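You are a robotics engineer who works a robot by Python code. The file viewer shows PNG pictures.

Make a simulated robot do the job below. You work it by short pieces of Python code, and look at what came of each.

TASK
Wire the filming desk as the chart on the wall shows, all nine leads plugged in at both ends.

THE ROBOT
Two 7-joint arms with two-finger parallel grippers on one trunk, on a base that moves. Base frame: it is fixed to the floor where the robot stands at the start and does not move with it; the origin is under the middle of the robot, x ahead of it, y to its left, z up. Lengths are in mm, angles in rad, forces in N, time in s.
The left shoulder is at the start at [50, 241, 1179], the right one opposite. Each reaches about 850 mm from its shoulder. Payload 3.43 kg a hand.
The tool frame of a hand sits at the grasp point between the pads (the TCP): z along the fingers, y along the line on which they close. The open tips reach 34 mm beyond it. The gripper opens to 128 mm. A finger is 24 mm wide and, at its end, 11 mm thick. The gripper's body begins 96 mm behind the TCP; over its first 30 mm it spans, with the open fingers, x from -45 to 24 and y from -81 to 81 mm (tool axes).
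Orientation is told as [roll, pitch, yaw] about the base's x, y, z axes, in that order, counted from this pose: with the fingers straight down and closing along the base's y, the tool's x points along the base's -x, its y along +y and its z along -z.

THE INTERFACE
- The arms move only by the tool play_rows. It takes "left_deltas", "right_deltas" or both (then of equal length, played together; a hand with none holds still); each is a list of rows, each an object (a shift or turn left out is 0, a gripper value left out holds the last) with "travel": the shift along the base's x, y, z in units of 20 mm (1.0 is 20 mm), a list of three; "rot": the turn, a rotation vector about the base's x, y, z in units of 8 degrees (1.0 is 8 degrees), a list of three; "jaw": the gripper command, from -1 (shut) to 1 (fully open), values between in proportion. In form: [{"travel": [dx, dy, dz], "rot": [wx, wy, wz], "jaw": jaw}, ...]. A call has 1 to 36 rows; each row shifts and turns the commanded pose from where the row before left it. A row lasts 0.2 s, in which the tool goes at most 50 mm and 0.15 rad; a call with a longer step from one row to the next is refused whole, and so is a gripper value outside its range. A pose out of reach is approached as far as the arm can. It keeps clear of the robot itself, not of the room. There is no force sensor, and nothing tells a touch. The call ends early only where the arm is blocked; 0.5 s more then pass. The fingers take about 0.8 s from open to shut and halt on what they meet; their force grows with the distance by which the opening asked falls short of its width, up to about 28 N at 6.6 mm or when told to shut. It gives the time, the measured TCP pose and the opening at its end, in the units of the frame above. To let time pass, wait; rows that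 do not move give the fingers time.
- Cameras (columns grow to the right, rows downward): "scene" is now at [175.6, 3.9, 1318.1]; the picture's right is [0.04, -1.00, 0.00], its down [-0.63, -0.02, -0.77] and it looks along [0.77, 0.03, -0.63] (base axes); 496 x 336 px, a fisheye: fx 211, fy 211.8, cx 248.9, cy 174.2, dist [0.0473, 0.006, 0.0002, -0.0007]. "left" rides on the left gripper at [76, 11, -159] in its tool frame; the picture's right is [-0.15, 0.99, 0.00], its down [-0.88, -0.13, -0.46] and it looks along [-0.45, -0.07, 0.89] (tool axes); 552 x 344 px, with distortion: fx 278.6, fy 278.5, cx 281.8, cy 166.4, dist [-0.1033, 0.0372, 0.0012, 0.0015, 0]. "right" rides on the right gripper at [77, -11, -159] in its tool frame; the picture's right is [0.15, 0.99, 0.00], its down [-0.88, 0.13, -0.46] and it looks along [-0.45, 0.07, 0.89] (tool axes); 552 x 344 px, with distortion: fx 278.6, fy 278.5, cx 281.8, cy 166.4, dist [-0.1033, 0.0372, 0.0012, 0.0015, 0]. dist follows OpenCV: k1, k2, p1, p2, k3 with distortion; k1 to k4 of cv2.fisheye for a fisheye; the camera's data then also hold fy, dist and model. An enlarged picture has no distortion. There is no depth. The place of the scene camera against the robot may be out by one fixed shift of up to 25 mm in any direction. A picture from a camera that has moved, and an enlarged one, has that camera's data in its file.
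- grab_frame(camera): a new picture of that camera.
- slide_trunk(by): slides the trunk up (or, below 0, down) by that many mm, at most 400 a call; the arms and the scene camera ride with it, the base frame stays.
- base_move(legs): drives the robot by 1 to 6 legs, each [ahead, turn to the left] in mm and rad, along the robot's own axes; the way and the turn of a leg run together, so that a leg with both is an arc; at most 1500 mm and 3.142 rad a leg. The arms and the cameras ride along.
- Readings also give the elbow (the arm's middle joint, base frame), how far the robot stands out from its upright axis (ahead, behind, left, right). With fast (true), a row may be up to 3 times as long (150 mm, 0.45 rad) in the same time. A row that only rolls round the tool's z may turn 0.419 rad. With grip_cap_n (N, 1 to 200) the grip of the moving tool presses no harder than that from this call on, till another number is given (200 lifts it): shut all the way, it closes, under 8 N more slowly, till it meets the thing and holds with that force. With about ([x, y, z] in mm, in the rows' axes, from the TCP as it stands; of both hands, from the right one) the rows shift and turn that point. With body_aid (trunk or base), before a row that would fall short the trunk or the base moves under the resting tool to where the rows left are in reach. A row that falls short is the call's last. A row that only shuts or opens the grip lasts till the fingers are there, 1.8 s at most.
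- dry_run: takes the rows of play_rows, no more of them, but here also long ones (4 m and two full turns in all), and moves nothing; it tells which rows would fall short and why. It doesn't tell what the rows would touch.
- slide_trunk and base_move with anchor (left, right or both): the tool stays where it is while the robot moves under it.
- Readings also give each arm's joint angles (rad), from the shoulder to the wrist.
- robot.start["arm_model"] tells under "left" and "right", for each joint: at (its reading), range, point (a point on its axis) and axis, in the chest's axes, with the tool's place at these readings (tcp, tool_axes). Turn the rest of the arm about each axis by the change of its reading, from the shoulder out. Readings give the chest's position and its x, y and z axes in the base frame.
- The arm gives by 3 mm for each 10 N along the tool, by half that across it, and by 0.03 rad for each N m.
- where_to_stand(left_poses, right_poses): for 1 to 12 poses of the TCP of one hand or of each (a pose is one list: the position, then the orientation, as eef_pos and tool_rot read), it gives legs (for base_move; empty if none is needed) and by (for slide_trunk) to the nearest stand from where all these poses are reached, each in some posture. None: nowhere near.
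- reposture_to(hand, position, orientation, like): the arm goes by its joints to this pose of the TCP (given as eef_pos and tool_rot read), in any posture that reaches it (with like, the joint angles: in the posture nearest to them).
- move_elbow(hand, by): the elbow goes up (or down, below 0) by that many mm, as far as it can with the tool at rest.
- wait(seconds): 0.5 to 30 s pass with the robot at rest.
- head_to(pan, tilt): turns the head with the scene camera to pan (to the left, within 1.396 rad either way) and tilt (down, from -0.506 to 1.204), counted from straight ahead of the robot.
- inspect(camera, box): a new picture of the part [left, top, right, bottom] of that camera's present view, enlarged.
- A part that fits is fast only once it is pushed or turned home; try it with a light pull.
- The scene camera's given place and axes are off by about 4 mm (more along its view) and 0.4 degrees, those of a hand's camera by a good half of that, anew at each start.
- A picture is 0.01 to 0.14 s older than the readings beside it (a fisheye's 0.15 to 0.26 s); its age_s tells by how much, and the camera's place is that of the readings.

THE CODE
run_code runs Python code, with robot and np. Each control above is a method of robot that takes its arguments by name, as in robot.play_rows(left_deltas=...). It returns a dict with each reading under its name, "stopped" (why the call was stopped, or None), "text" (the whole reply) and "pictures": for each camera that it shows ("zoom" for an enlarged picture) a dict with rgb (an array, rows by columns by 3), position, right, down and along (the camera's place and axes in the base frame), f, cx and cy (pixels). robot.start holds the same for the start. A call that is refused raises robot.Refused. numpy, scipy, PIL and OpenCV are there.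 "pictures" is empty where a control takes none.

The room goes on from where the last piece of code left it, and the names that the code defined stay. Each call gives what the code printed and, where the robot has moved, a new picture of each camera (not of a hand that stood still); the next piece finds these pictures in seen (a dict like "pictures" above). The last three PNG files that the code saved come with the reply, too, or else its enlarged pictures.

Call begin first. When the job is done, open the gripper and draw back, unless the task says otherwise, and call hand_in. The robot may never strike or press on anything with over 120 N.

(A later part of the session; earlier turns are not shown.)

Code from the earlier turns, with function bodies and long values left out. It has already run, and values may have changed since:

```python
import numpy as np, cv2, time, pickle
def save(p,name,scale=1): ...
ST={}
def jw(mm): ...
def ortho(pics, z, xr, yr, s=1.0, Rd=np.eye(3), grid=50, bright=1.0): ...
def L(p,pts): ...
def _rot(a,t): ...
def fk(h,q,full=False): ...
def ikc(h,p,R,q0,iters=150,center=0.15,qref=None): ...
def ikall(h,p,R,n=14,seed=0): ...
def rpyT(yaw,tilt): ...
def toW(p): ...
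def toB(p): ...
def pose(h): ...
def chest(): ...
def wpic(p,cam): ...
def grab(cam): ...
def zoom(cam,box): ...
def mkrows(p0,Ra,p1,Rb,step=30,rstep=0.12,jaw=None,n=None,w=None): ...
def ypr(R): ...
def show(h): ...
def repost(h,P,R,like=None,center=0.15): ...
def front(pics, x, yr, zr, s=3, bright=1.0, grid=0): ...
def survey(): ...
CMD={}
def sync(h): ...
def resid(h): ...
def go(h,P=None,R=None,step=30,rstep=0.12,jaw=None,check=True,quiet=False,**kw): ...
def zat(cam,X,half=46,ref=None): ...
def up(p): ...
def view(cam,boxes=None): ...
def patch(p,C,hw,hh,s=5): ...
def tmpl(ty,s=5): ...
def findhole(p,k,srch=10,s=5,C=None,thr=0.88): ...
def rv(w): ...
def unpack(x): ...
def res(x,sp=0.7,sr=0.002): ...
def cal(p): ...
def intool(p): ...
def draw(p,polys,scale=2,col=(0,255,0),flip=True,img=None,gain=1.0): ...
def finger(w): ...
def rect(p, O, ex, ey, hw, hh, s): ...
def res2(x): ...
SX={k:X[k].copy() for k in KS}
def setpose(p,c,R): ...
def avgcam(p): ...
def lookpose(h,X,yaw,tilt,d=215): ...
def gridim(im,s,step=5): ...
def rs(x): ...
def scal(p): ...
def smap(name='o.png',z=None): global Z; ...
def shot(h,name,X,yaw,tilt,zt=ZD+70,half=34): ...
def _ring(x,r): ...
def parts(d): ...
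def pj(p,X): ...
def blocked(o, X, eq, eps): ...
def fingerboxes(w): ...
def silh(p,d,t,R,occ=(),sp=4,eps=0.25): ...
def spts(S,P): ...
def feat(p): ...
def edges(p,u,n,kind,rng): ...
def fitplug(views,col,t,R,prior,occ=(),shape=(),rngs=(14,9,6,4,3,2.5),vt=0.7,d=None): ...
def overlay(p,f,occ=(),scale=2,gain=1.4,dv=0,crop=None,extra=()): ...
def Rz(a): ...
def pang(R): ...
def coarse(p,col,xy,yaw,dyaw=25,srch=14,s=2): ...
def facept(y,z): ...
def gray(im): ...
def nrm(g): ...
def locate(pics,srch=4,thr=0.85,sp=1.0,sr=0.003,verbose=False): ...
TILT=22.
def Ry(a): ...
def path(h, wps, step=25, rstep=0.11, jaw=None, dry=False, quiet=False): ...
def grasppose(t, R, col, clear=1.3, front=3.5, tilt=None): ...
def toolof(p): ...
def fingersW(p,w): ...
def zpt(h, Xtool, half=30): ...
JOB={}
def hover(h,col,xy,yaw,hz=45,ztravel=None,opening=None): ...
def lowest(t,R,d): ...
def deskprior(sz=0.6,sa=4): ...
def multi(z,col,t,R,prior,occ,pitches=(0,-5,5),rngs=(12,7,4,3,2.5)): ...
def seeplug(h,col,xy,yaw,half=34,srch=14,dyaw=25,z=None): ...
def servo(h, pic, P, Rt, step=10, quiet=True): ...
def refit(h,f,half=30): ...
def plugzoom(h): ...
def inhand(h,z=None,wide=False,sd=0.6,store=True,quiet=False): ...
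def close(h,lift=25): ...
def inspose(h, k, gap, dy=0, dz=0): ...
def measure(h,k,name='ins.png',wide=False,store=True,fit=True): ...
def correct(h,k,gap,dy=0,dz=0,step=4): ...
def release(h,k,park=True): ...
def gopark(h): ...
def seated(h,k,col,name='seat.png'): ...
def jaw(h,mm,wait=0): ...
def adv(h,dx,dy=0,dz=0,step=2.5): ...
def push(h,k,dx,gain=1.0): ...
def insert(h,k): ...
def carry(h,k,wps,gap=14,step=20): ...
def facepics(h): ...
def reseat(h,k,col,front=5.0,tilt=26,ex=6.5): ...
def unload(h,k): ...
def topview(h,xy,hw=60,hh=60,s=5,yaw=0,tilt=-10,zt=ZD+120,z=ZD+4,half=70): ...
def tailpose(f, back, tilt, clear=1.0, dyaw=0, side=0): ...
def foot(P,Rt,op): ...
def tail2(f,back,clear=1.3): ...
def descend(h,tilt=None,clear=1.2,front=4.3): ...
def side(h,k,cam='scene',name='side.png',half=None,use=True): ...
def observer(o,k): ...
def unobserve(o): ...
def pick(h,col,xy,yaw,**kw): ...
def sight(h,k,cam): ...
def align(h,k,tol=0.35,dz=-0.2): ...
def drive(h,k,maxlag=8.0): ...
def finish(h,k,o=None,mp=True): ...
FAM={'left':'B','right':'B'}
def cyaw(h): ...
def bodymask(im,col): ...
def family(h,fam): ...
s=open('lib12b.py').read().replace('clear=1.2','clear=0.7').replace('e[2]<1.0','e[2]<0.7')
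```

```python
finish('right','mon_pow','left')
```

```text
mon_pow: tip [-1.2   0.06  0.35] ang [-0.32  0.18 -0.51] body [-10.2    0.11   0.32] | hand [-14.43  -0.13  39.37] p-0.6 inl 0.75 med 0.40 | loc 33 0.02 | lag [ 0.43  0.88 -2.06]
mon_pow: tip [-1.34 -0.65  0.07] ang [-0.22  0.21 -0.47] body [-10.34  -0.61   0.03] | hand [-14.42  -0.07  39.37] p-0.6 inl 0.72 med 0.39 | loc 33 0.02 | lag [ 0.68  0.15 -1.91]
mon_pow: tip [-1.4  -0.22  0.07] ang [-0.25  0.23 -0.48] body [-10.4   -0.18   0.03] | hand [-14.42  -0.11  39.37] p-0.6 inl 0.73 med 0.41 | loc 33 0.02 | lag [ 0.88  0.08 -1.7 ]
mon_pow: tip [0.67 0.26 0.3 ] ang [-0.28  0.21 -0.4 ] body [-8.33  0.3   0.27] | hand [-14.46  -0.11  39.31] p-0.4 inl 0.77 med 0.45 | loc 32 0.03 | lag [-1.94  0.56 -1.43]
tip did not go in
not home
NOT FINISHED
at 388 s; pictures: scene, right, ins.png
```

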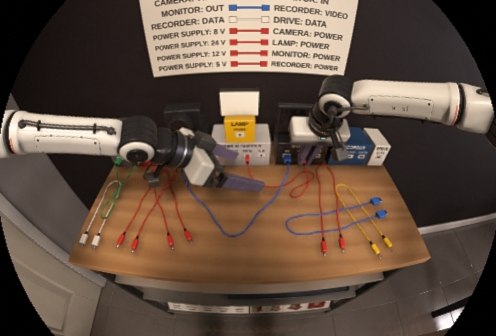

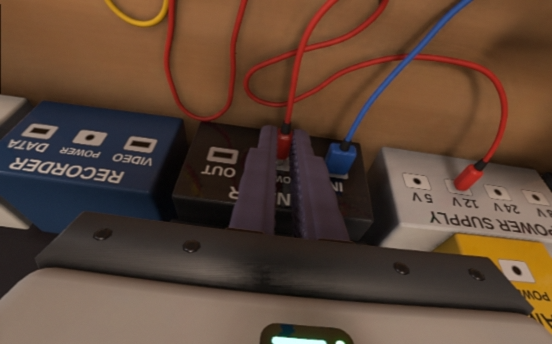

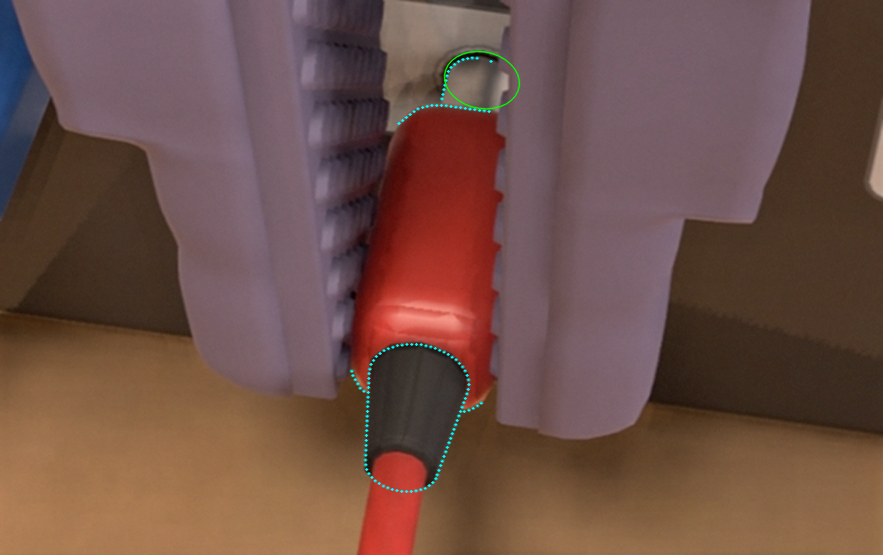

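```python
def drive(h,k,maxlag=8.0,start=True):
    J=JOB[h]
    if start: adv(h,3.8-J['tip'][0]); measure(h,k,store=False)
    e=J['tip']
    if e[0]<0.3 or (e[0]<0.9 and np.abs(e[1:]).max()>0.7): print('tip did not go in'); return False
    for i in range(14):
        rem=-J['body'][0]; ex=J['lag0'][0]-J['lag'][0]; before=J['body'][0]
        if ex>maxlag: print('lag limit'); return rem<0.6
        dx=min(np.clip(rem+1.0,1.8,4.0),maxlag+0.6-ex+(1 if rem>4 else 0)); push(h,k,dx,gain=0.5); measure(h,k,store=False)
        if J['body'][0]>-0.7 and J['body'][0]-before<0.3 and J['lag0'][0]-J['lag'][0]>5: return True
    return False
def wrapup(h,k,o=None):
    release(h,k)
    if o:
        z=avgcam(zat(o,SX[k]-[12,0,0],28,avgcam(grab(o)))); save(np.clip(up(z)*1.5,0,255).astype(np.uint8),'a.png',1.2); unobserve(o)
    smap()
if drive('right','mon_pow',start=False) and unload('right','mon_pow'): wrapup('right','mon_pow','left')
```

```text
mon_pow: tip [2.9  0.19 0.1 ] ang [-0.08 -0.23 -0.26] body [-6.1   0.2   0.14] | hand [-14.38  -0.15  39.43] p-0.8 inl 0.78 med 0.42 | loc 31 0.03 | lag [-3.66  0.49 -1.4 ]
mon_pow: tip [4.35 0.17 0.09] ang [ 0.11 -0.55  0.01] body [-4.65  0.15  0.17] | hand [-14.36  -0.18  39.44] p-0.8 inl 0.80 med 0.41 | loc 32 0.03 | lag [-6.02  0.32 -1.18]
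mon_pow: tip [8.32 0.22 0.16] ang [ 0.03 -0.39 -0.2 ] body [-0.68  0.22  0.22] | hand [-14.37  -0.14  39.42] p-0.7 inl 0.78 med 0.40 | loc 30 0.03 | lag [-4.7   0.41 -1.09]
mon_pow: tip [8.41 0.19 0.2 ] ang [-0.29 -0.31 -0.12] body [-0.59  0.23  0.25] | hand [-14.39  -0.14  39.4 ] p-0.7 inl 0.79 med 0.37 | loc 31 0.03 | lag [-6.38  0.55 -1.04]
mon_pow: tip [8.37 0.15 0.2 ] ang [-0.33 -0.18  0.1 ] body [-0.63  0.21  0.22] | hand [-14.37  -0.14  39.42] p-0.7 inl 0.78 med 0.41 | loc 30 0.03 | lag [ 1.76 -0.02 -1.8 ]
light pull: holds
SEATED mon_pow red body front vs socket [-0.5   0.17  0.2 ] [-0.25 -0.01 -3.82] inl 0.78
at 401 s; pictures: scene, right, left, seat.png, a.png, o.png
```

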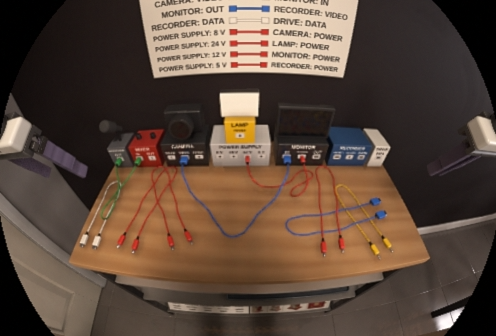

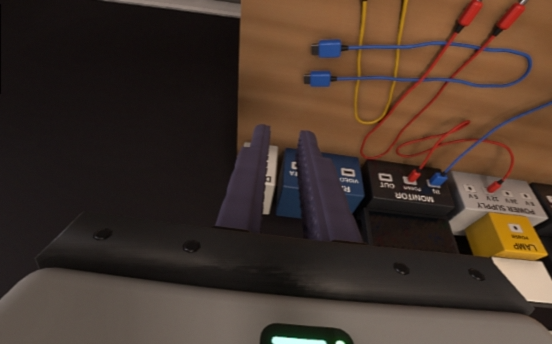

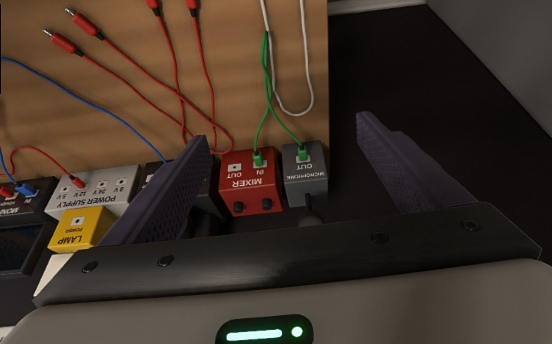

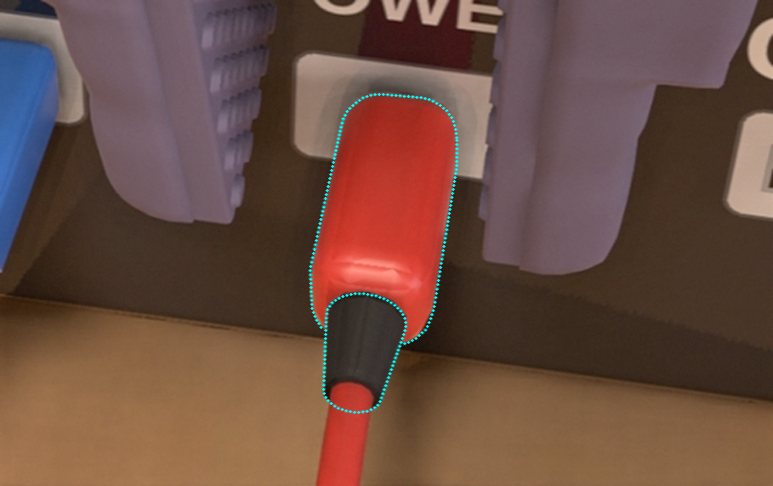

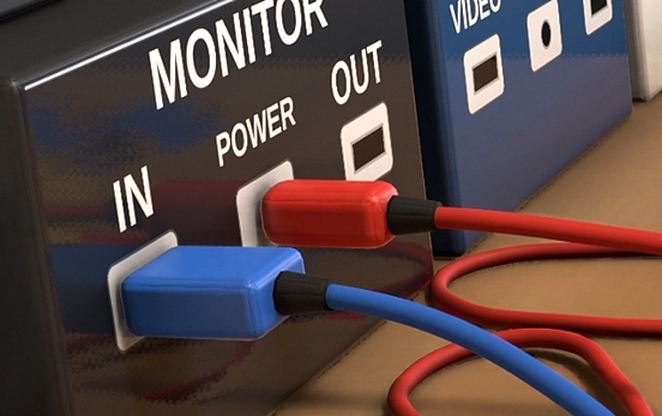

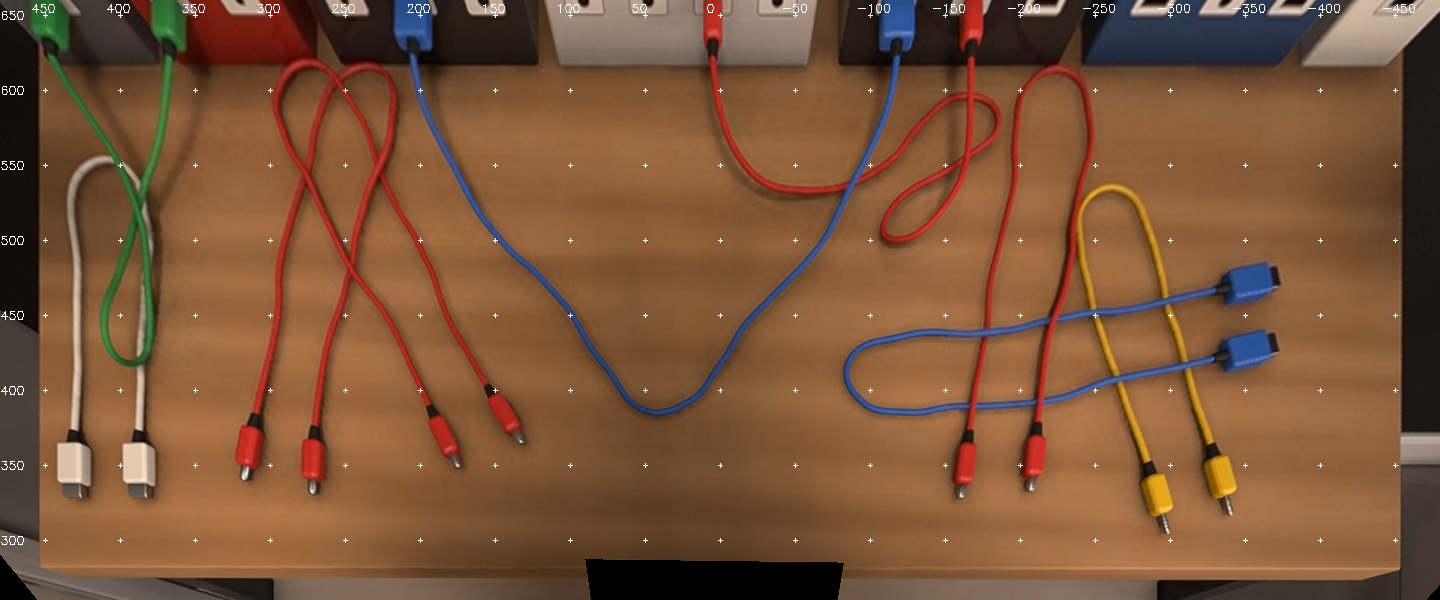

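```python
path('right',[([400,-290,1020],-90,22)],quiet=True)
pick('right','red',[358,-210],-187)
carry('right','rec_pow',[([375,-250,960],-140,TILT),([435,-305,965],-75,TILT),([505,-322,955],-15,TILT)])
print(sight('right','rec_pow','scene'))
```

```text
right cmd [ 371.76 -211.69  944.32] [173.  22.   0.] res [ 0.32  0.78 -4.12 -0.02  0.29 -0.1 ] w 24.1 q [ 1.96  0.73 -2.15  1.78 -1.01  1.43  0.96]
plug red score 0.81 [ 344.56 -209.24  867.39] [174.95  -3.12   4.52] inl 0.76 med 0.22
plug red score 0.8 [ 344.97 -209.91  867.14] [175.12  -3.49   4.65] inl 0.74 med 0.26
plug red score 0.8 [ 344.14 -210.31  866.83] [174.96  -2.78  -0.19] inl 0.8 med 0.35
plug red score 0.79 [ 344.95 -210.35  867.03] [175.03  -2.94   2.41] inl 0.76 med 0.3
grasp error along,side,up [ 0.53 -0.47 -0.27] corner over plug bottom 0.86 res [ 1.93 -0.37 -1.93  0.04 -0.13 -0.11]
in tool [-14.6    0.31  38.16] [-0.04 -0.6   2.12]
in hand [-15.2   -0.18  38.47] [-0.16  0.42 -0.08] slip [ 0.67 -0.13 -0.39] inl 0.82 med 0.32 w 10.9
right cmd [ 571.57 -311.35  930.78] [ 0.22 21.58  0.09] res [ 2.76  0.1  -2.68 -0.08 -0.07  0.16] w 10.9 q [ 1.91  0.88 -2.15  1.64 -1.65  0.96 -2.37]
rec_pow: tip [-12.36  -0.32  -3.51] ang [0.03 0.18 0.06] body [-21.36  -0.32  -3.54] | hand [-14.92  -0.14  38.68] p0.4 inl 0.74 med 0.34 | loc 23 0.02 | lag [ 1.71 -0.39 -3.35]
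rec_pow: tip [-7.13  0.31  0.6 ] ang [ 0.05  0.04 -0.  ] body [-16.13   0.3    0.6 ] | hand [-14.86  -0.11  38.65] p0.3 inl 0.73 med 0.35 | loc 26 0.02 | lag [-0.44 -0.12 -2.84]
side view: loc 24 0.04 moves it by [ 0.28  0.03 -0.27] ang [ 0.09  0.11 -0.01] inl 0.62 med 0.37 n 20
rec_pow: tip [-7.12  0.31  0.57] ang [ 0.06 -0.   -0.  ] body [-16.12   0.3    0.57] | hand [-14.86  -0.11  38.68] p0.2 inl 0.74 med 0.33 | loc 26 0.02 | lag [-0.44 -0.12 -2.84]
False
at 421 s; pictures: scene, right, held.png, side.png, ins.png
```

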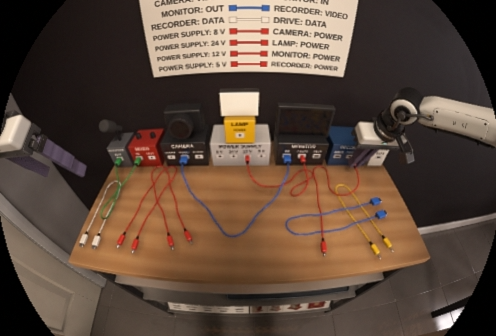

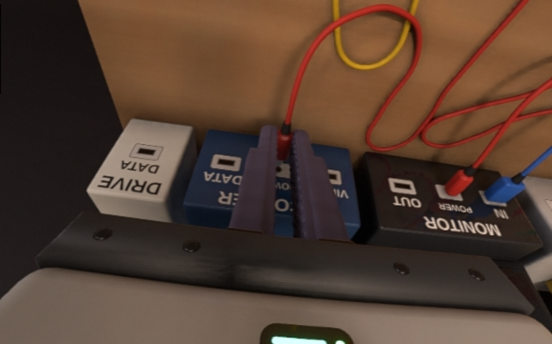

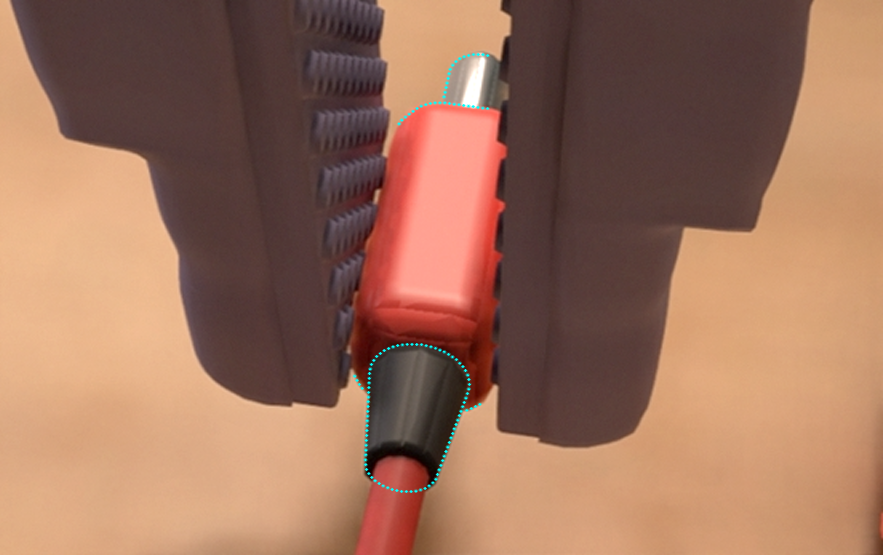

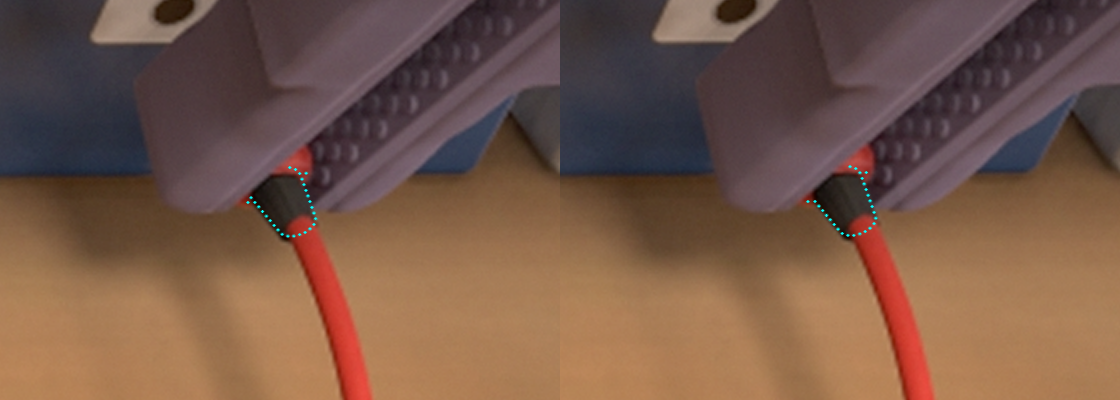

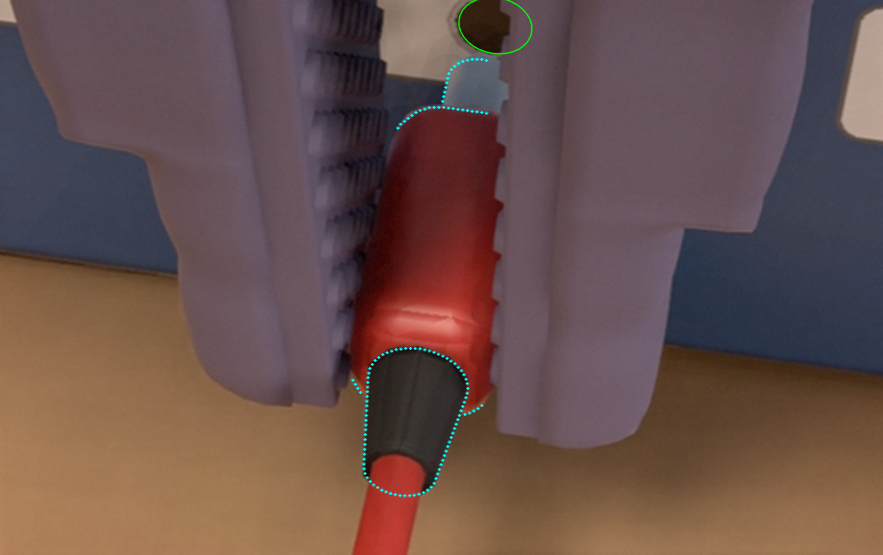

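```python
observer('left','rec_pow'); measure('right','rec_pow'); ok=side('right','rec_pow','left'); measure('right','rec_pow')
if ok: finish('right','rec_pow','left')
```

```text
rec_pow: tip [-6.54 -0.19  0.19] ang [ 0.17  0.03 -0.02] body [-15.54  -0.22   0.19] | hand [-14.85  -0.08  38.66] p0.2 inl 0.71 med 0.35 | loc 26 0.02 | lag [ 0.14 -0.67 -3.25]
side view: loc 43 0.04 moves it by [-0.39 -0.03  0.48] ang [0.27 0.11 0.04] inl 0.73 med 0.49 n 41
rec_pow: tip [-6.95 -0.23  0.51] ang [ 0.17 -0.18  0.02] body [-15.95  -0.26   0.54] | hand [-14.6   -0.12  38.18] p0.0 inl 0.71 med 0.45 | loc 26 0.02 | lag [ 0.14 -0.67 -3.25]
rec_pow: tip [-2.57  0.62  0.34] ang [ 0.31 -0.26 -0.02] body [-11.57   0.57   0.38] | hand [-14.59  -0.06  38.19] p-0.0 inl 0.67 med 0.44 | loc 26 0.02 | lag [-0.1  -0.26 -2.54]
rec_pow: tip [-1.97  0.9   0.46] ang [ 0.35 -0.16  0.01] body [-10.97   0.85   0.48] | hand [-14.6   -0.02  38.18] p0.0 inl 0.69 med 0.40 | loc 26 0.02 | lag [ 0.46  0.49 -2.06]
rec_pow: tip [-2.    0.31 -0.27] ang [ 0.25 -0.19 -0.02] body [-11.     0.27  -0.24] | hand [-14.58  -0.11  38.2 ] p-0.0 inl 0.66 med 0.39 | loc 26 0.02 | lag [ 0.42  0.7  -2.25]
rec_pow: tip [ 1.25  0.2  -0.01] ang [ 0.39 -0.34  0.15] body [-7.75  0.14  0.05] | hand [-14.58  -0.09  38.2 ] p-0.0 inl 0.80 med 0.40 | loc 27 0.02 | lag [-2.05  0.42 -1.88]
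rec_pow: tip [3.25 0.23 0.07] ang [-0.07 -0.25 -0.27] body [-5.75  0.24  0.11] | hand [-14.6   -0.12  38.18] p-0.0 inl 0.76 med 0.37 | loc 27 0.02 | lag [-4.    0.86 -1.76]
rec_pow: tip [ 6.32  0.23 -0.03] ang [ 0.02 -0.62  0.08] body [-2.68  0.22  0.07] | hand [-14.56  -0.11  38.24] p-0.2 inl 0.78 med 0.38 | loc 27 0.02 | lag [-4.72  0.67 -1.55]
rec_pow: tip [8.15 0.3  0.11] ang [ 0.14 -0.46  0.05] body [-0.85  0.27  0.18] | hand [-14.61  -0.04  38.16] p0.1 inl 0.75 med 0.36 | loc 27 0.02 | lag [-6.2   0.64 -1.36]
rec_pow: tip [8.56 0.3  0.14] ang [ 0.17 -0.39  0.03] body [-0.44  0.27  0.2 ] | hand [-14.62  -0.04  38.13] p0.1 inl 0.80 med 0.34 | loc 27 0.02 | lag [-7.5   0.61 -1.23]
rec_pow: tip [8.58 0.36 0.26] ang [ 0.29  0.06 -0.05] body [-0.42  0.31  0.25] | hand [-14.66   0.01  38.08] p0.3 inl 0.80 med 0.36 | loc 27 0.02 | lag [-8.16  0.62 -1.24]
rec_pow: tip [8.56 0.27 0.2 ] ang [ 0.03 -0.19  0.03] body [-0.44  0.26  0.23] | hand [-14.63  -0.03  38.13] p0.2 inl 0.80 med 0.36 | loc 27 0.02 | lag [ 1.45  0.74 -2.16]
light pull: holds
SEATED rec_pow red body front vs socket [-0.33  0.09  0.07] [-0.02 -0.28 -3.79] inl 0.78
at 440 s; pictures: scene, right, seat.png, a.png, o.png
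```

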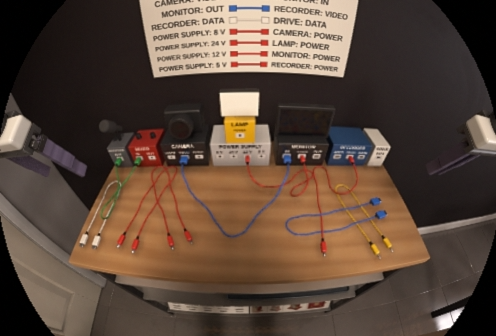

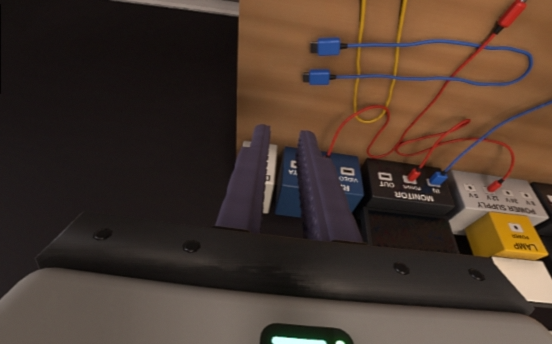

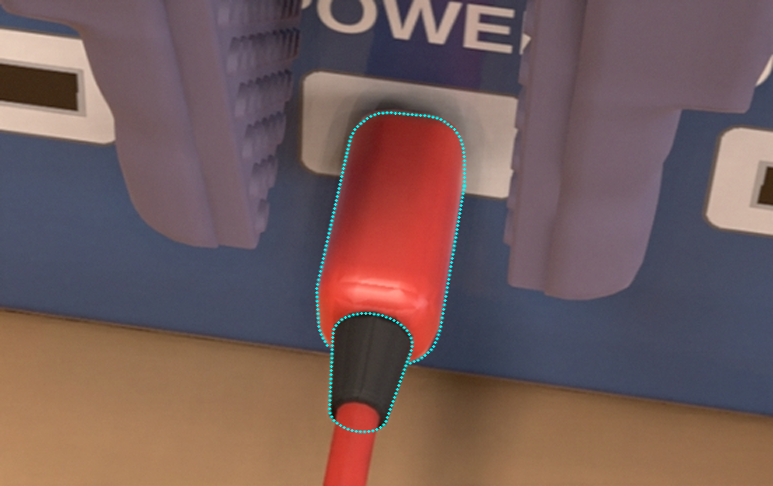

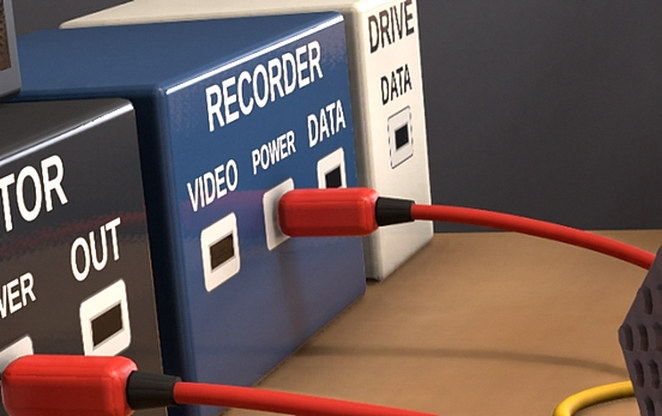

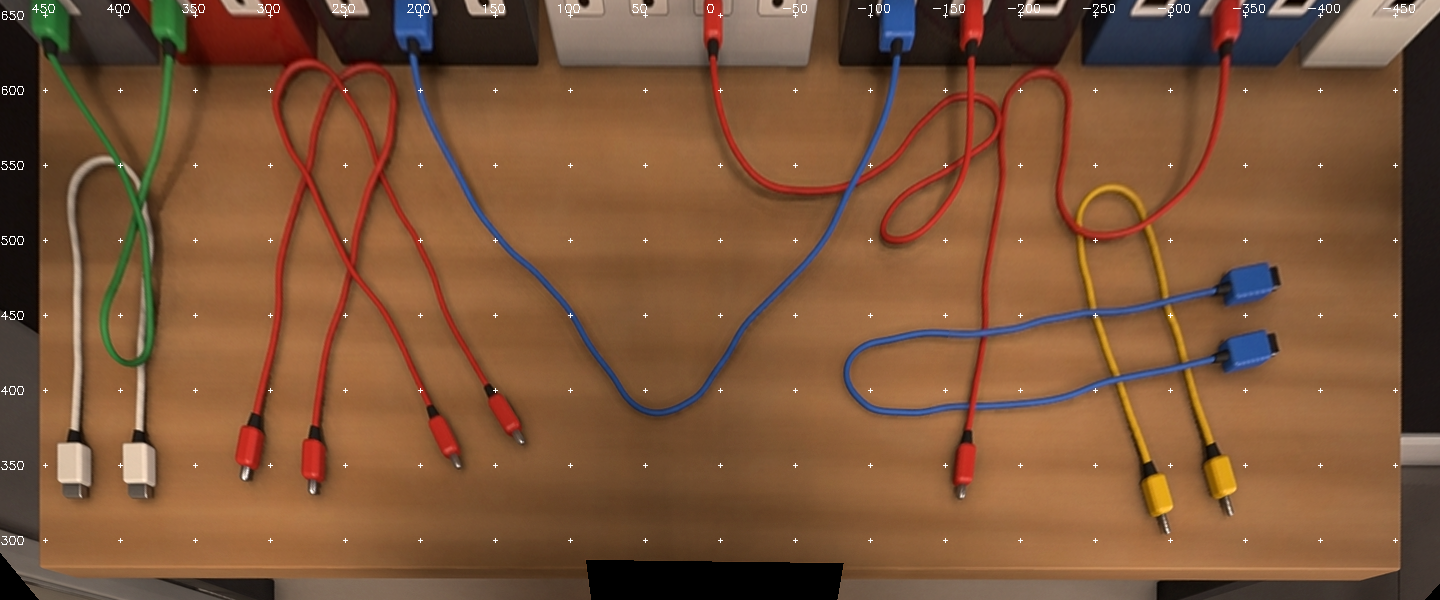

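```python
pick('right','blue',[470,-352],-80)
carry('right','mon_out',[([480,-320,965],-60,TILT),([500,-250,970],-25,TILT),([520,-205,960],-5,TILT)])
observer('left','mon_out'); print(sight('right','mon_out','left'))
```

```text
right cmd [ 467.59 -338.35  944.32] [-80.  22.   0.] res [-0.68  1.45 -2.82 -0.3   0.05 -0.13] w 32.0 q [ 1.98  0.81 -2.17  1.83 -1.65  1.49 -0.8 ]
plug blue score 0.88 [ 475.83 -363.58  867.16] [-78.07  -1.87  -0.19] inl 0.83 med 0.21
plug blue score 0.85 [ 476.62 -363.91  867.43] [-77.93  -2.24  -0.32] inl 0.87 med 0.26
plug blue score 0.78 [ 476.28 -364.12  866.94] [-77.92  -1.98  -0.07] inl 0.77 med 0.25
grasp error along,side,up [-0.09  0.18  0.02] corner over plug bottom 0.97 res [ 0.47 -0.74 -3.9   0.26 -0.04 -0.15]
in tool [-14.94  -0.2   39.21] [ 0.17 -0.3  -0.25]
in hand [-15.42  -0.39  39.39] [-0.26  0.21 -0.32] slip [ 0.51 -0.31 -0.15] inl 0.77 med 0.49 w 18.7
right cmd [ 570.73 -200.28  931.45] [ 0.23 21.79  0.34] res [ 0.41 -0.22 -4.15 -0.05 -0.04  0.28] w 18.7 q [ 1.86  0.65 -2.07  1.68 -1.72  1.02 -2.08]
mon_out: tip [-13.8    0.05  -3.18] ang [0.15 1.23 0.39] body [-22.79   0.02  -3.38] | hand [-15.31  -0.32  39.08] p1.4 inl 0.70 med 0.50 | loc 24 0.03 | lag [ 0.38 -0.18 -3.66]
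mon_out: tip [-5.79  0.99 -0.18] ang [-0.22 -0.42  0.06] body [-14.79   1.02  -0.11] | hand [-15.35  -0.23  39.61] p0.9 inl 0.70 med 0.34 | loc 27 0.03 | lag [-0.69  0.88 -3.35]
side view: loc 26 0.04 moves it by [ 0.81  0.08 -0.74] ang [-0.19 -0.68  0.12] inl 0.79 med 0.39 n 58
mon_out: tip [-5.1   1.05 -0.74] ang [-0.25  0.03 -0.  ] body [-14.1    1.09  -0.74] | hand [-15.78  -0.17  40.44] p1.3 inl 0.73 med 0.32 | loc 27 0.03 | lag [-0.69  0.88 -3.35]
True
at 456 s; pictures: scene, right, left, held.png, side.png, ins.png
```

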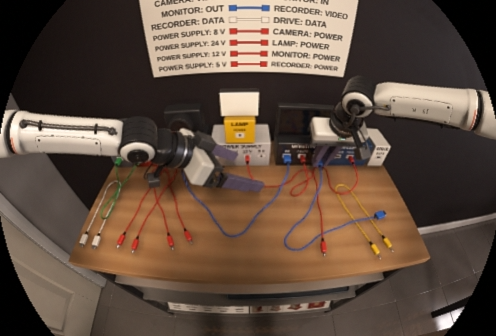

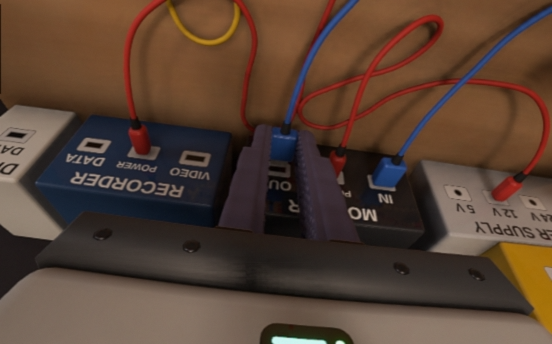

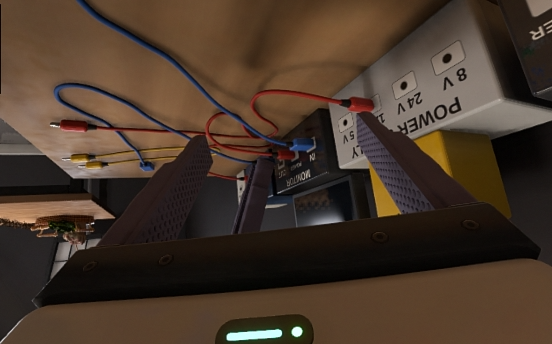

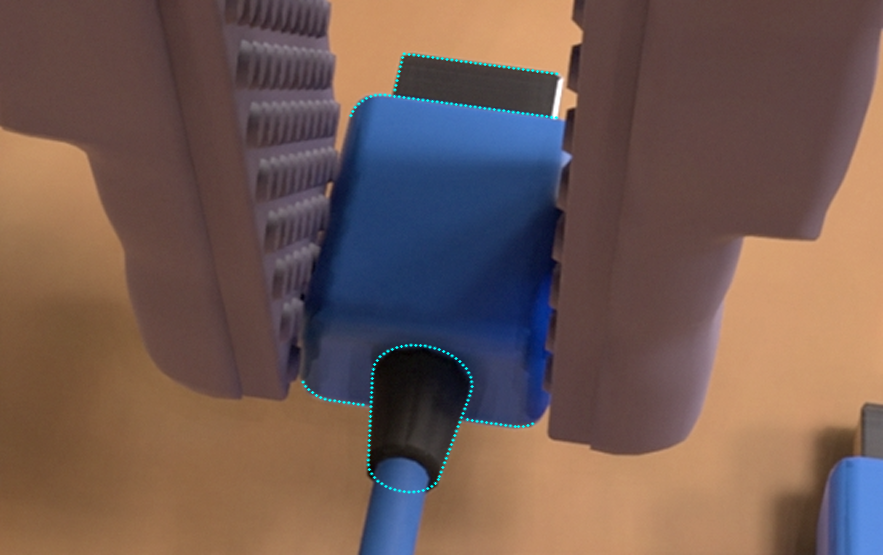

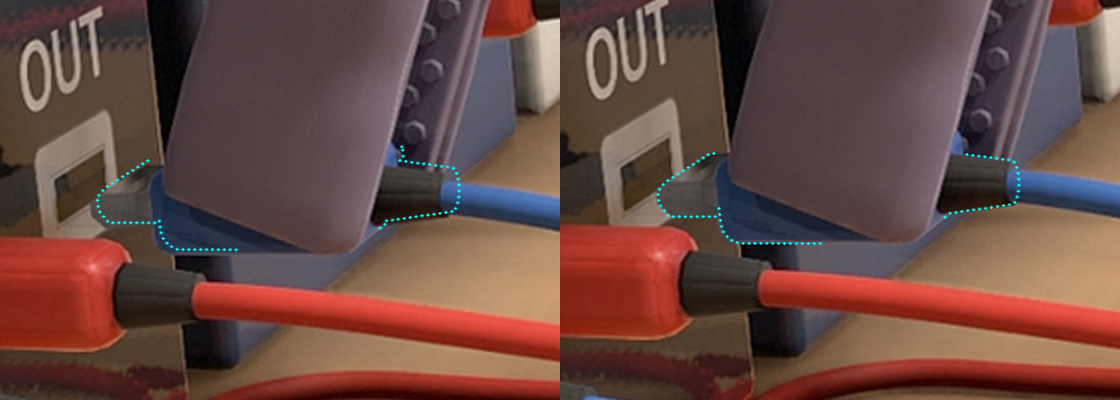

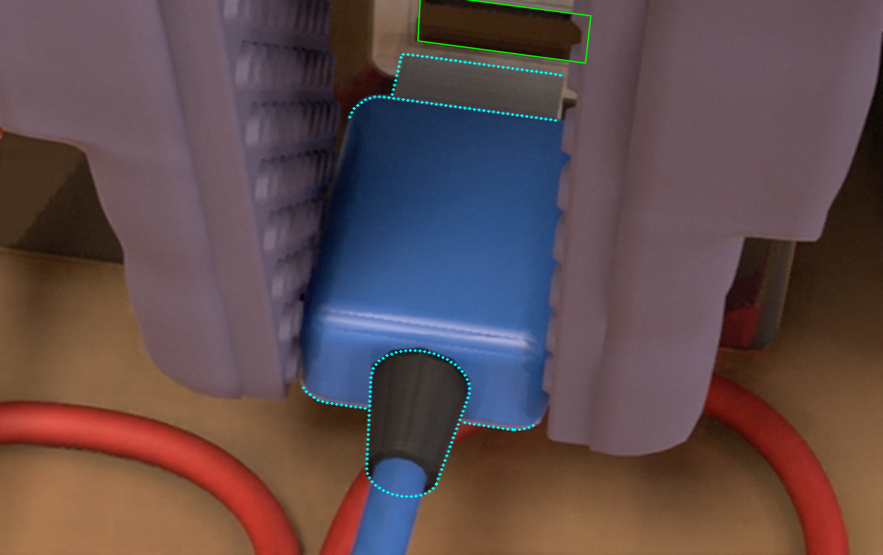

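```python
finish('right','mon_out','left')
```

```text
mon_out: tip [-1.96 -0.72  0.19] ang [ 0.26  0.4  -0.05] body [-10.96  -0.76   0.13] | hand [-15.84  -0.19  40.31] p1.7 inl 0.79 med 0.43 | loc 27 0.03 | lag [-0.44 -0.02 -3.14]
mon_out: tip [-2.51  0.29  0.  ] ang [ 0.17  0.53 -0.  ] body [-11.51   0.26  -0.08] | hand [-15.84  -0.21  40.3 ] p1.8 inl 0.80 med 0.41 | loc 27 0.03 | lag [-1.04  0.47 -3.1 ]
mon_out: tip [1.94 0.23 0.18] ang [ 0.28 -0.18  0.16] body [-7.06  0.19  0.21] | hand [-15.75  -0.16  40.47] p1.2 inl 0.82 med 0.34 | loc 27 0.03 | lag [-2.8   0.38 -2.54]
mon_out: tip [3.85 0.34 0.2 ] ang [ 0.42 -0.81  0.11] body [-5.15  0.27  0.33] | hand [-15.74  -0.14  40.48] p1.2 inl 0.84 med 0.32 | loc 26 0.03 | lag [-4.64  0.39 -2.23]
mon_out: tip [7.   0.3  0.47] ang [ 0.49 -0.42  0.32] body [-2.    0.22  0.53] | hand [-15.86  -0.12  40.29] p1.7 inl 0.82 med 0.33 | loc 27 0.02 | lag [-5.38  0.21 -2.09]
mon_out: tip [8.71 0.29 0.16] ang [ 0.07 -0.74 -0.18] body [-0.29  0.28  0.27] | hand [-15.75  -0.09  40.46] p1.2 inl 0.83 med 0.30 | loc 28 0.03 | lag [-6.64  0.47 -2.15]
mon_out: tip [8.72 0.37 0.16] ang [ 0.19 -0.89 -0.17] body [-0.28  0.34  0.3 ] | hand [-15.76  -0.08  40.47] p1.2 inl 0.84 med 0.33 | loc 28 0.03 | lag [-8.3   0.57 -2.02]
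mon_out: tip [8.78 0.35 0.19] ang [ 0.35 -0.65 -0.16] body [-0.22  0.3   0.29] | hand [-15.75  -0.05  40.47] p1.2 inl 0.83 med 0.33 | loc 27 0.02 | lag [-0.12  0.37 -3.22]
light pull: holds
SEATED mon_out blue body front vs socket [-0.34  0.02  0.53] [ 0.04 -0.9  -0.78] inl 0.7
at 472 s; pictures: scene, right, left, seat.png, a.png, o.png
```

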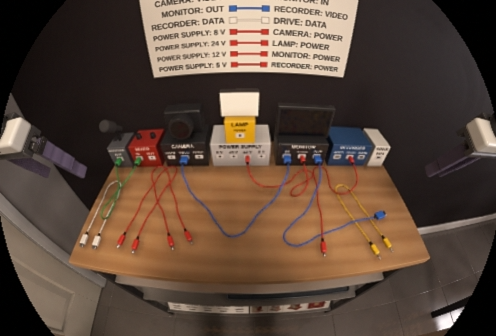

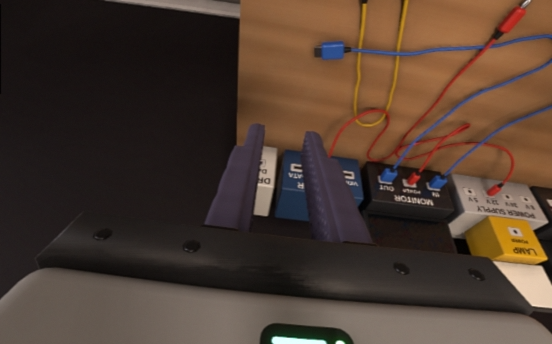

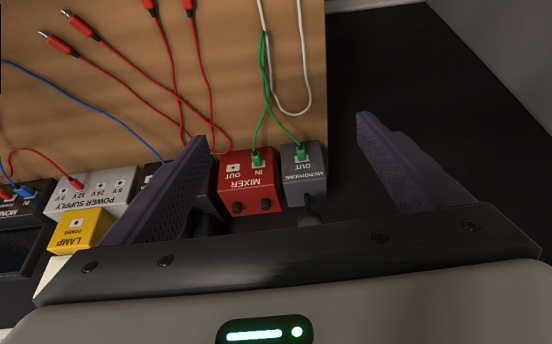

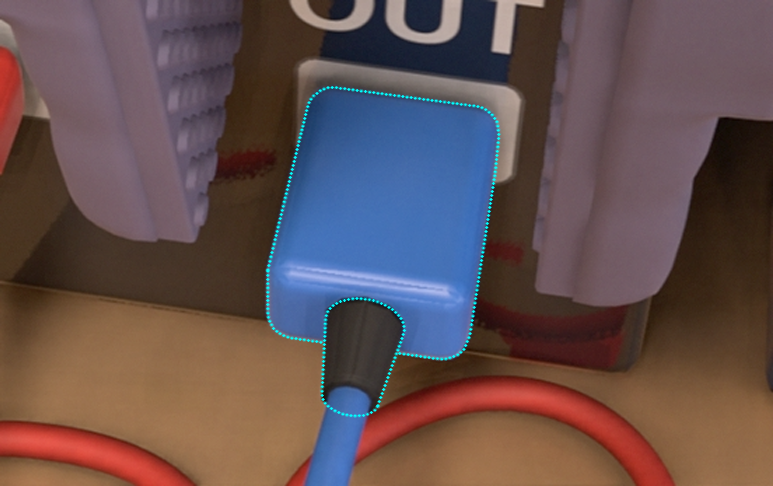

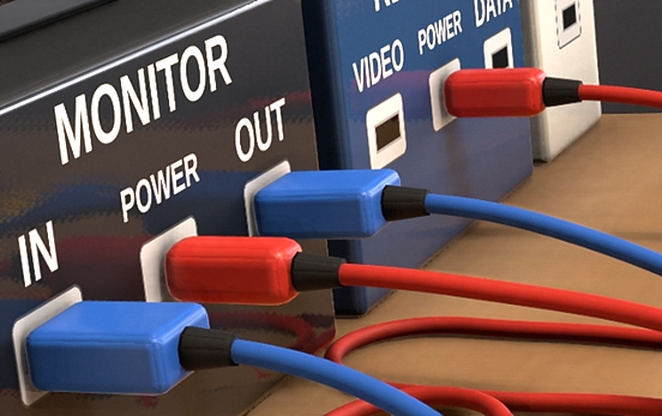

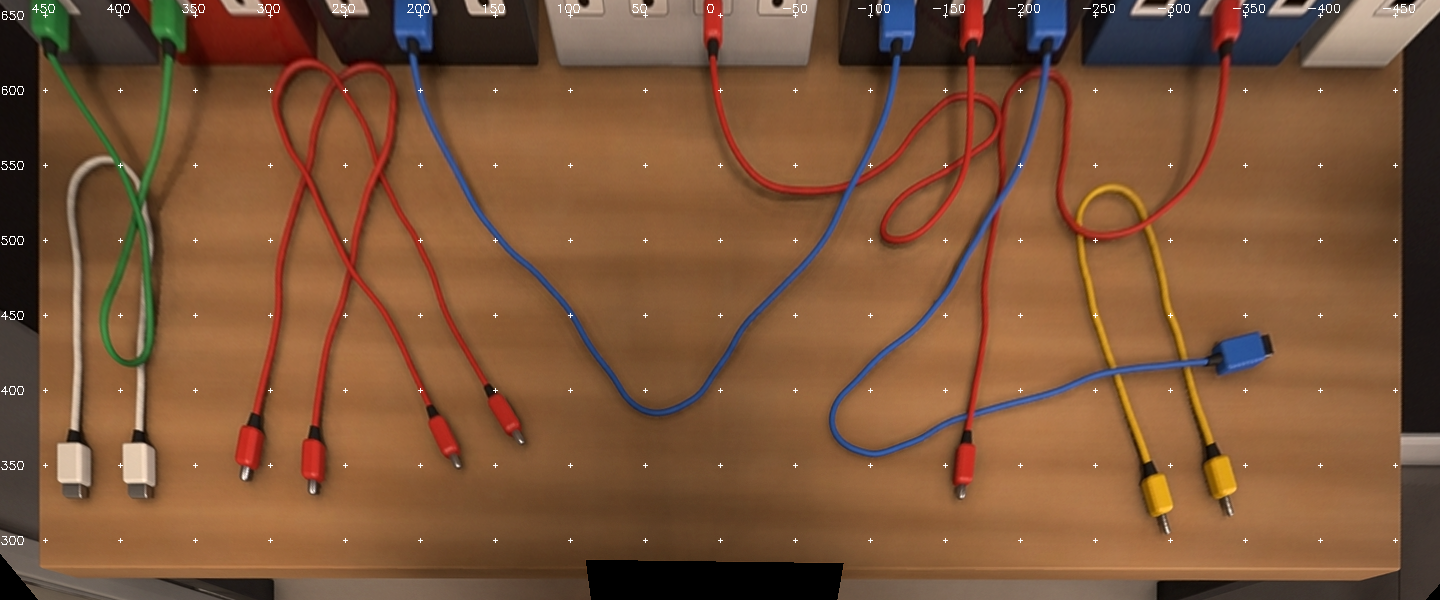

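```python
family('right','B')
path('right',[([400,-230,1020],90,22)],quiet=True)
pick('right','red',[352,-163],173)
carry('right','p5',[([375,-135,965],135,TILT),([440,-70,975],70,TILT),([510,-35,965],15,TILT)])
observer('left','p5'); print(sight('right','p5','left'))
```

```text
ik [ 2.28  1.28 -1.75  2.24  1.68 -1.58  0.95] 0.0 0.27
right [ 400.69 -300.26 1119.9 ] yaw,tilt,roll [-0.16 25.15  0.11] w 28.9 q [ 2.22  1.28 -1.67  2.23  1.69 -1.61  0.95] el [ 134. -534. 1240.]
[ 0.69 -0.26 -0.1   0.1  -0.15 -0.11]
right cmd [ 365.76 -164.69  944.32] [173.  22.   0.] res [-0.26  0.01 -1.02 -0.03  0.18 -0.1 ] w 23.8 q [ 1.67  0.71 -1.74  1.8   1.98 -1.61 -1.96]
plug red score 0.85 [ 340.11 -161.97  867.7 ] [174.57  -0.74   4.45] inl 0.78 med 0.22
plug red score 0.83 [ 339.66 -163.1   867.32] [174.66  -0.75   4.45] inl 0.72 med 0.38
plug red score 0.81 [ 340.6  -162.47  867.09] [174.76  -0.9    3.68] inl 0.74 med 0.3
plug red score 0.81 [ 340.98 -162.88  866.79] [174.63  -0.99   3.95] inl 0.75 med 0.34
grasp error along,side,up [-0.01 -0.07 -0.47] corner over plug bottom 0.88 res [ 1.72 -1.   -0.87  0.12 -0.04  0.24]
in tool [-14.77  -0.11  38.89] [-0.28 -0.37  3.86]
in hand [-15.6   -0.08  39.38] [ 0.37  0.12 -0.06] slip [ 0.96 -0.19 -0.3 ] inl 0.76 med 0.48 w 10.8
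right cmd [570.24 -34.16 931.33] [-0.3  21.88  0.06] res [-0.9  -3.59 -3.03  0.21 -0.13  0.1 ] w 10.8 q [ 1.76  0.23 -1.94  1.47  1.42 -1.14  1.31]
p5: tip [-14.29  -2.69  -3.49] ang [ 0.25 -0.23  0.3 ] body [-23.29  -2.73  -3.46] | hand [-15.26   0.09  39.6 ] p-0.2 inl 0.72 med 0.40 | loc 28 0.02 | lag [-0.1  -2.98 -3.17]
p5: tip [-5.75  1.96  1.77] ang [ 0.06 -0.17 -0.17] body [-14.75   1.95   1.79] | hand [-15.25   0.01  39.54] p-0.1 inl 0.66 med 0.39 | loc 28 0.02 | lag [-0.69 -0.99 -1.31]
side view: loc 31 0.03 moves it by [ 0.29  0.02 -0.13] ang [-0.04 -0.1  -0.2 ] inl 0.68 med 0.43 n 47
p5: tip [-5.52  1.98  1.58] ang [ 0.07 -0.08 -0.16] body [-14.52   1.97   1.59] | hand [-15.38   0.03  39.81] p-0.0 inl 0.70 med 0.37 | loc 28 0.02 | lag [-0.69 -0.99 -1.32]
True
at 500 s; pictures: scene, right, left, held.png, side.png, ins.png
```

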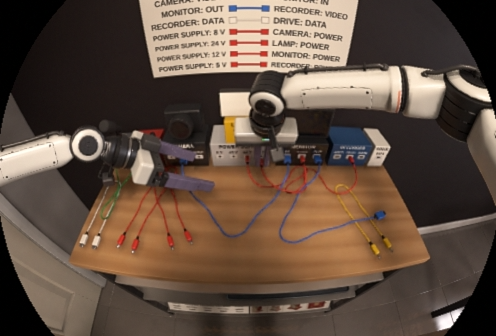

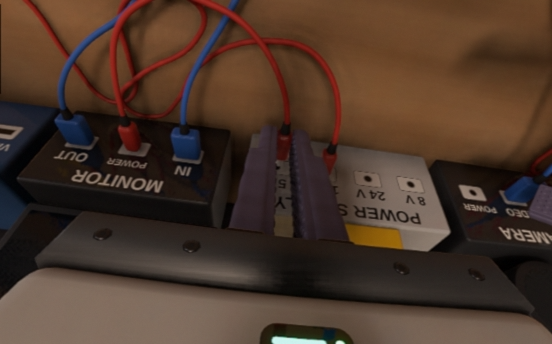

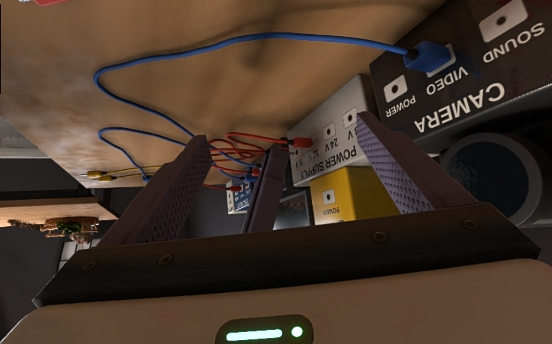

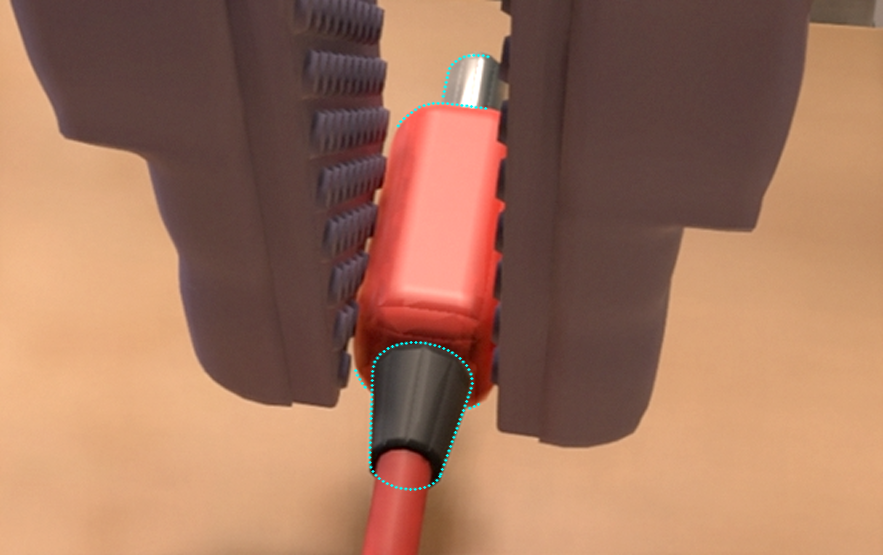

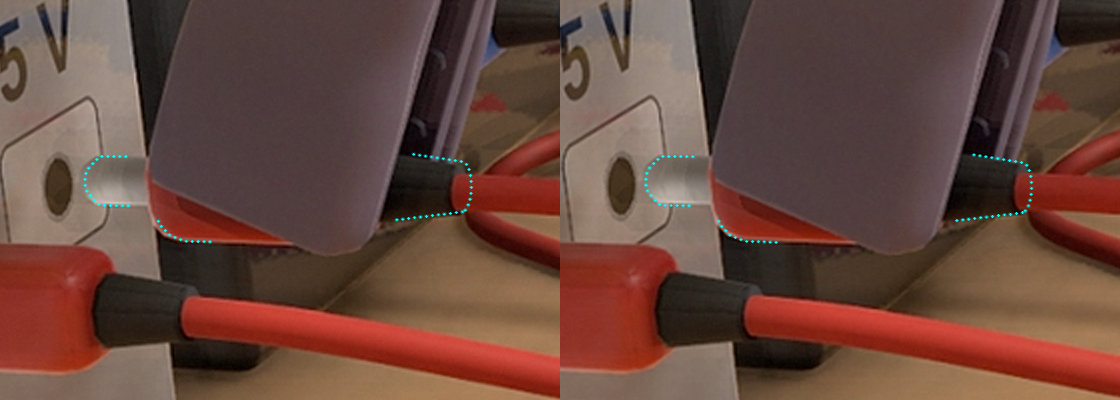

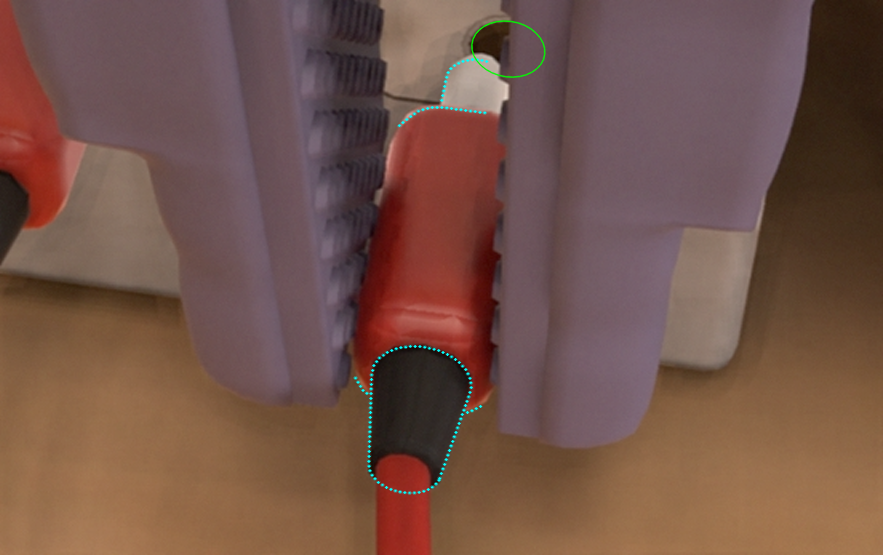

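```python
finish('right','p5','left')
```

```text
p5: tip [-2.06 -0.29  0.06] ang [ 0.04 -0.06 -0.2 ] body [-11.06  -0.3    0.07] | hand [-15.39   0.01  39.8 ] p-0.0 inl 0.73 med 0.39 | loc 28 0.02 | lag [-0.52 -1.22 -1.02]
p5: tip [1.43 0.14 0.02] ang [-0.2  -0.04 -0.21] body [-7.57  0.17  0.03] | hand [-15.4   -0.    39.78] p0.0 inl 0.79 med 0.36 | loc 29 0.02 | lag [-2.87 -0.64 -1.06]
p5: tip [3.16 0.09 0.07] ang [-0.54 -0.11 -0.27] body [-5.84  0.18  0.08] | hand [-15.41  -0.04  39.77] p0.1 inl 0.78 med 0.34 | loc 28 0.02 | lag [-5.04 -0.3  -0.93]
p5: tip [ 6.61  0.06 -0.  ] ang [-0.14 -0.59 -0.03] body [-2.39  0.08  0.09] | hand [-15.39  -0.08  39.8 ] p-0.0 inl 0.74 med 0.46 | loc 29 0.02 | lag [-5.33 -0.55 -0.63]
p5: tip [ 8.59 -0.01  0.24] ang [-0.26  0.08 -0.19] body [-0.41  0.03  0.23] | hand [-15.49  -0.13  39.68] p0.4 inl 0.77 med 0.40 | loc 28 0.02 | lag [-6.78 -0.47 -0.64]
p5: tip [8.67 0.04 0.2 ] ang [-0.3  -0.16 -0.3 ] body [-0.33  0.09  0.22] | hand [-15.47  -0.1   39.69] p0.3 inl 0.76 med 0.40 | loc 28 0.02 | lag [-8.3  -0.32 -0.44]
p5: tip [ 8.63 -0.    0.24] ang [-0.66  0.11 -0.38] body [-0.37  0.1   0.22] | hand [-15.47  -0.12  39.69] p0.3 inl 0.76 med 0.44 | loc 28 0.02 | lag [ 0.31 -0.97 -1.16]
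light pull: holds
SEATED p5 red body front vs socket [ 0.09  0.36 -0.19] [-0.15  0.35  1.6 ] inl 0.67
at 516 s; pictures: scene, right, left, seat.png, a.png, o.png
```

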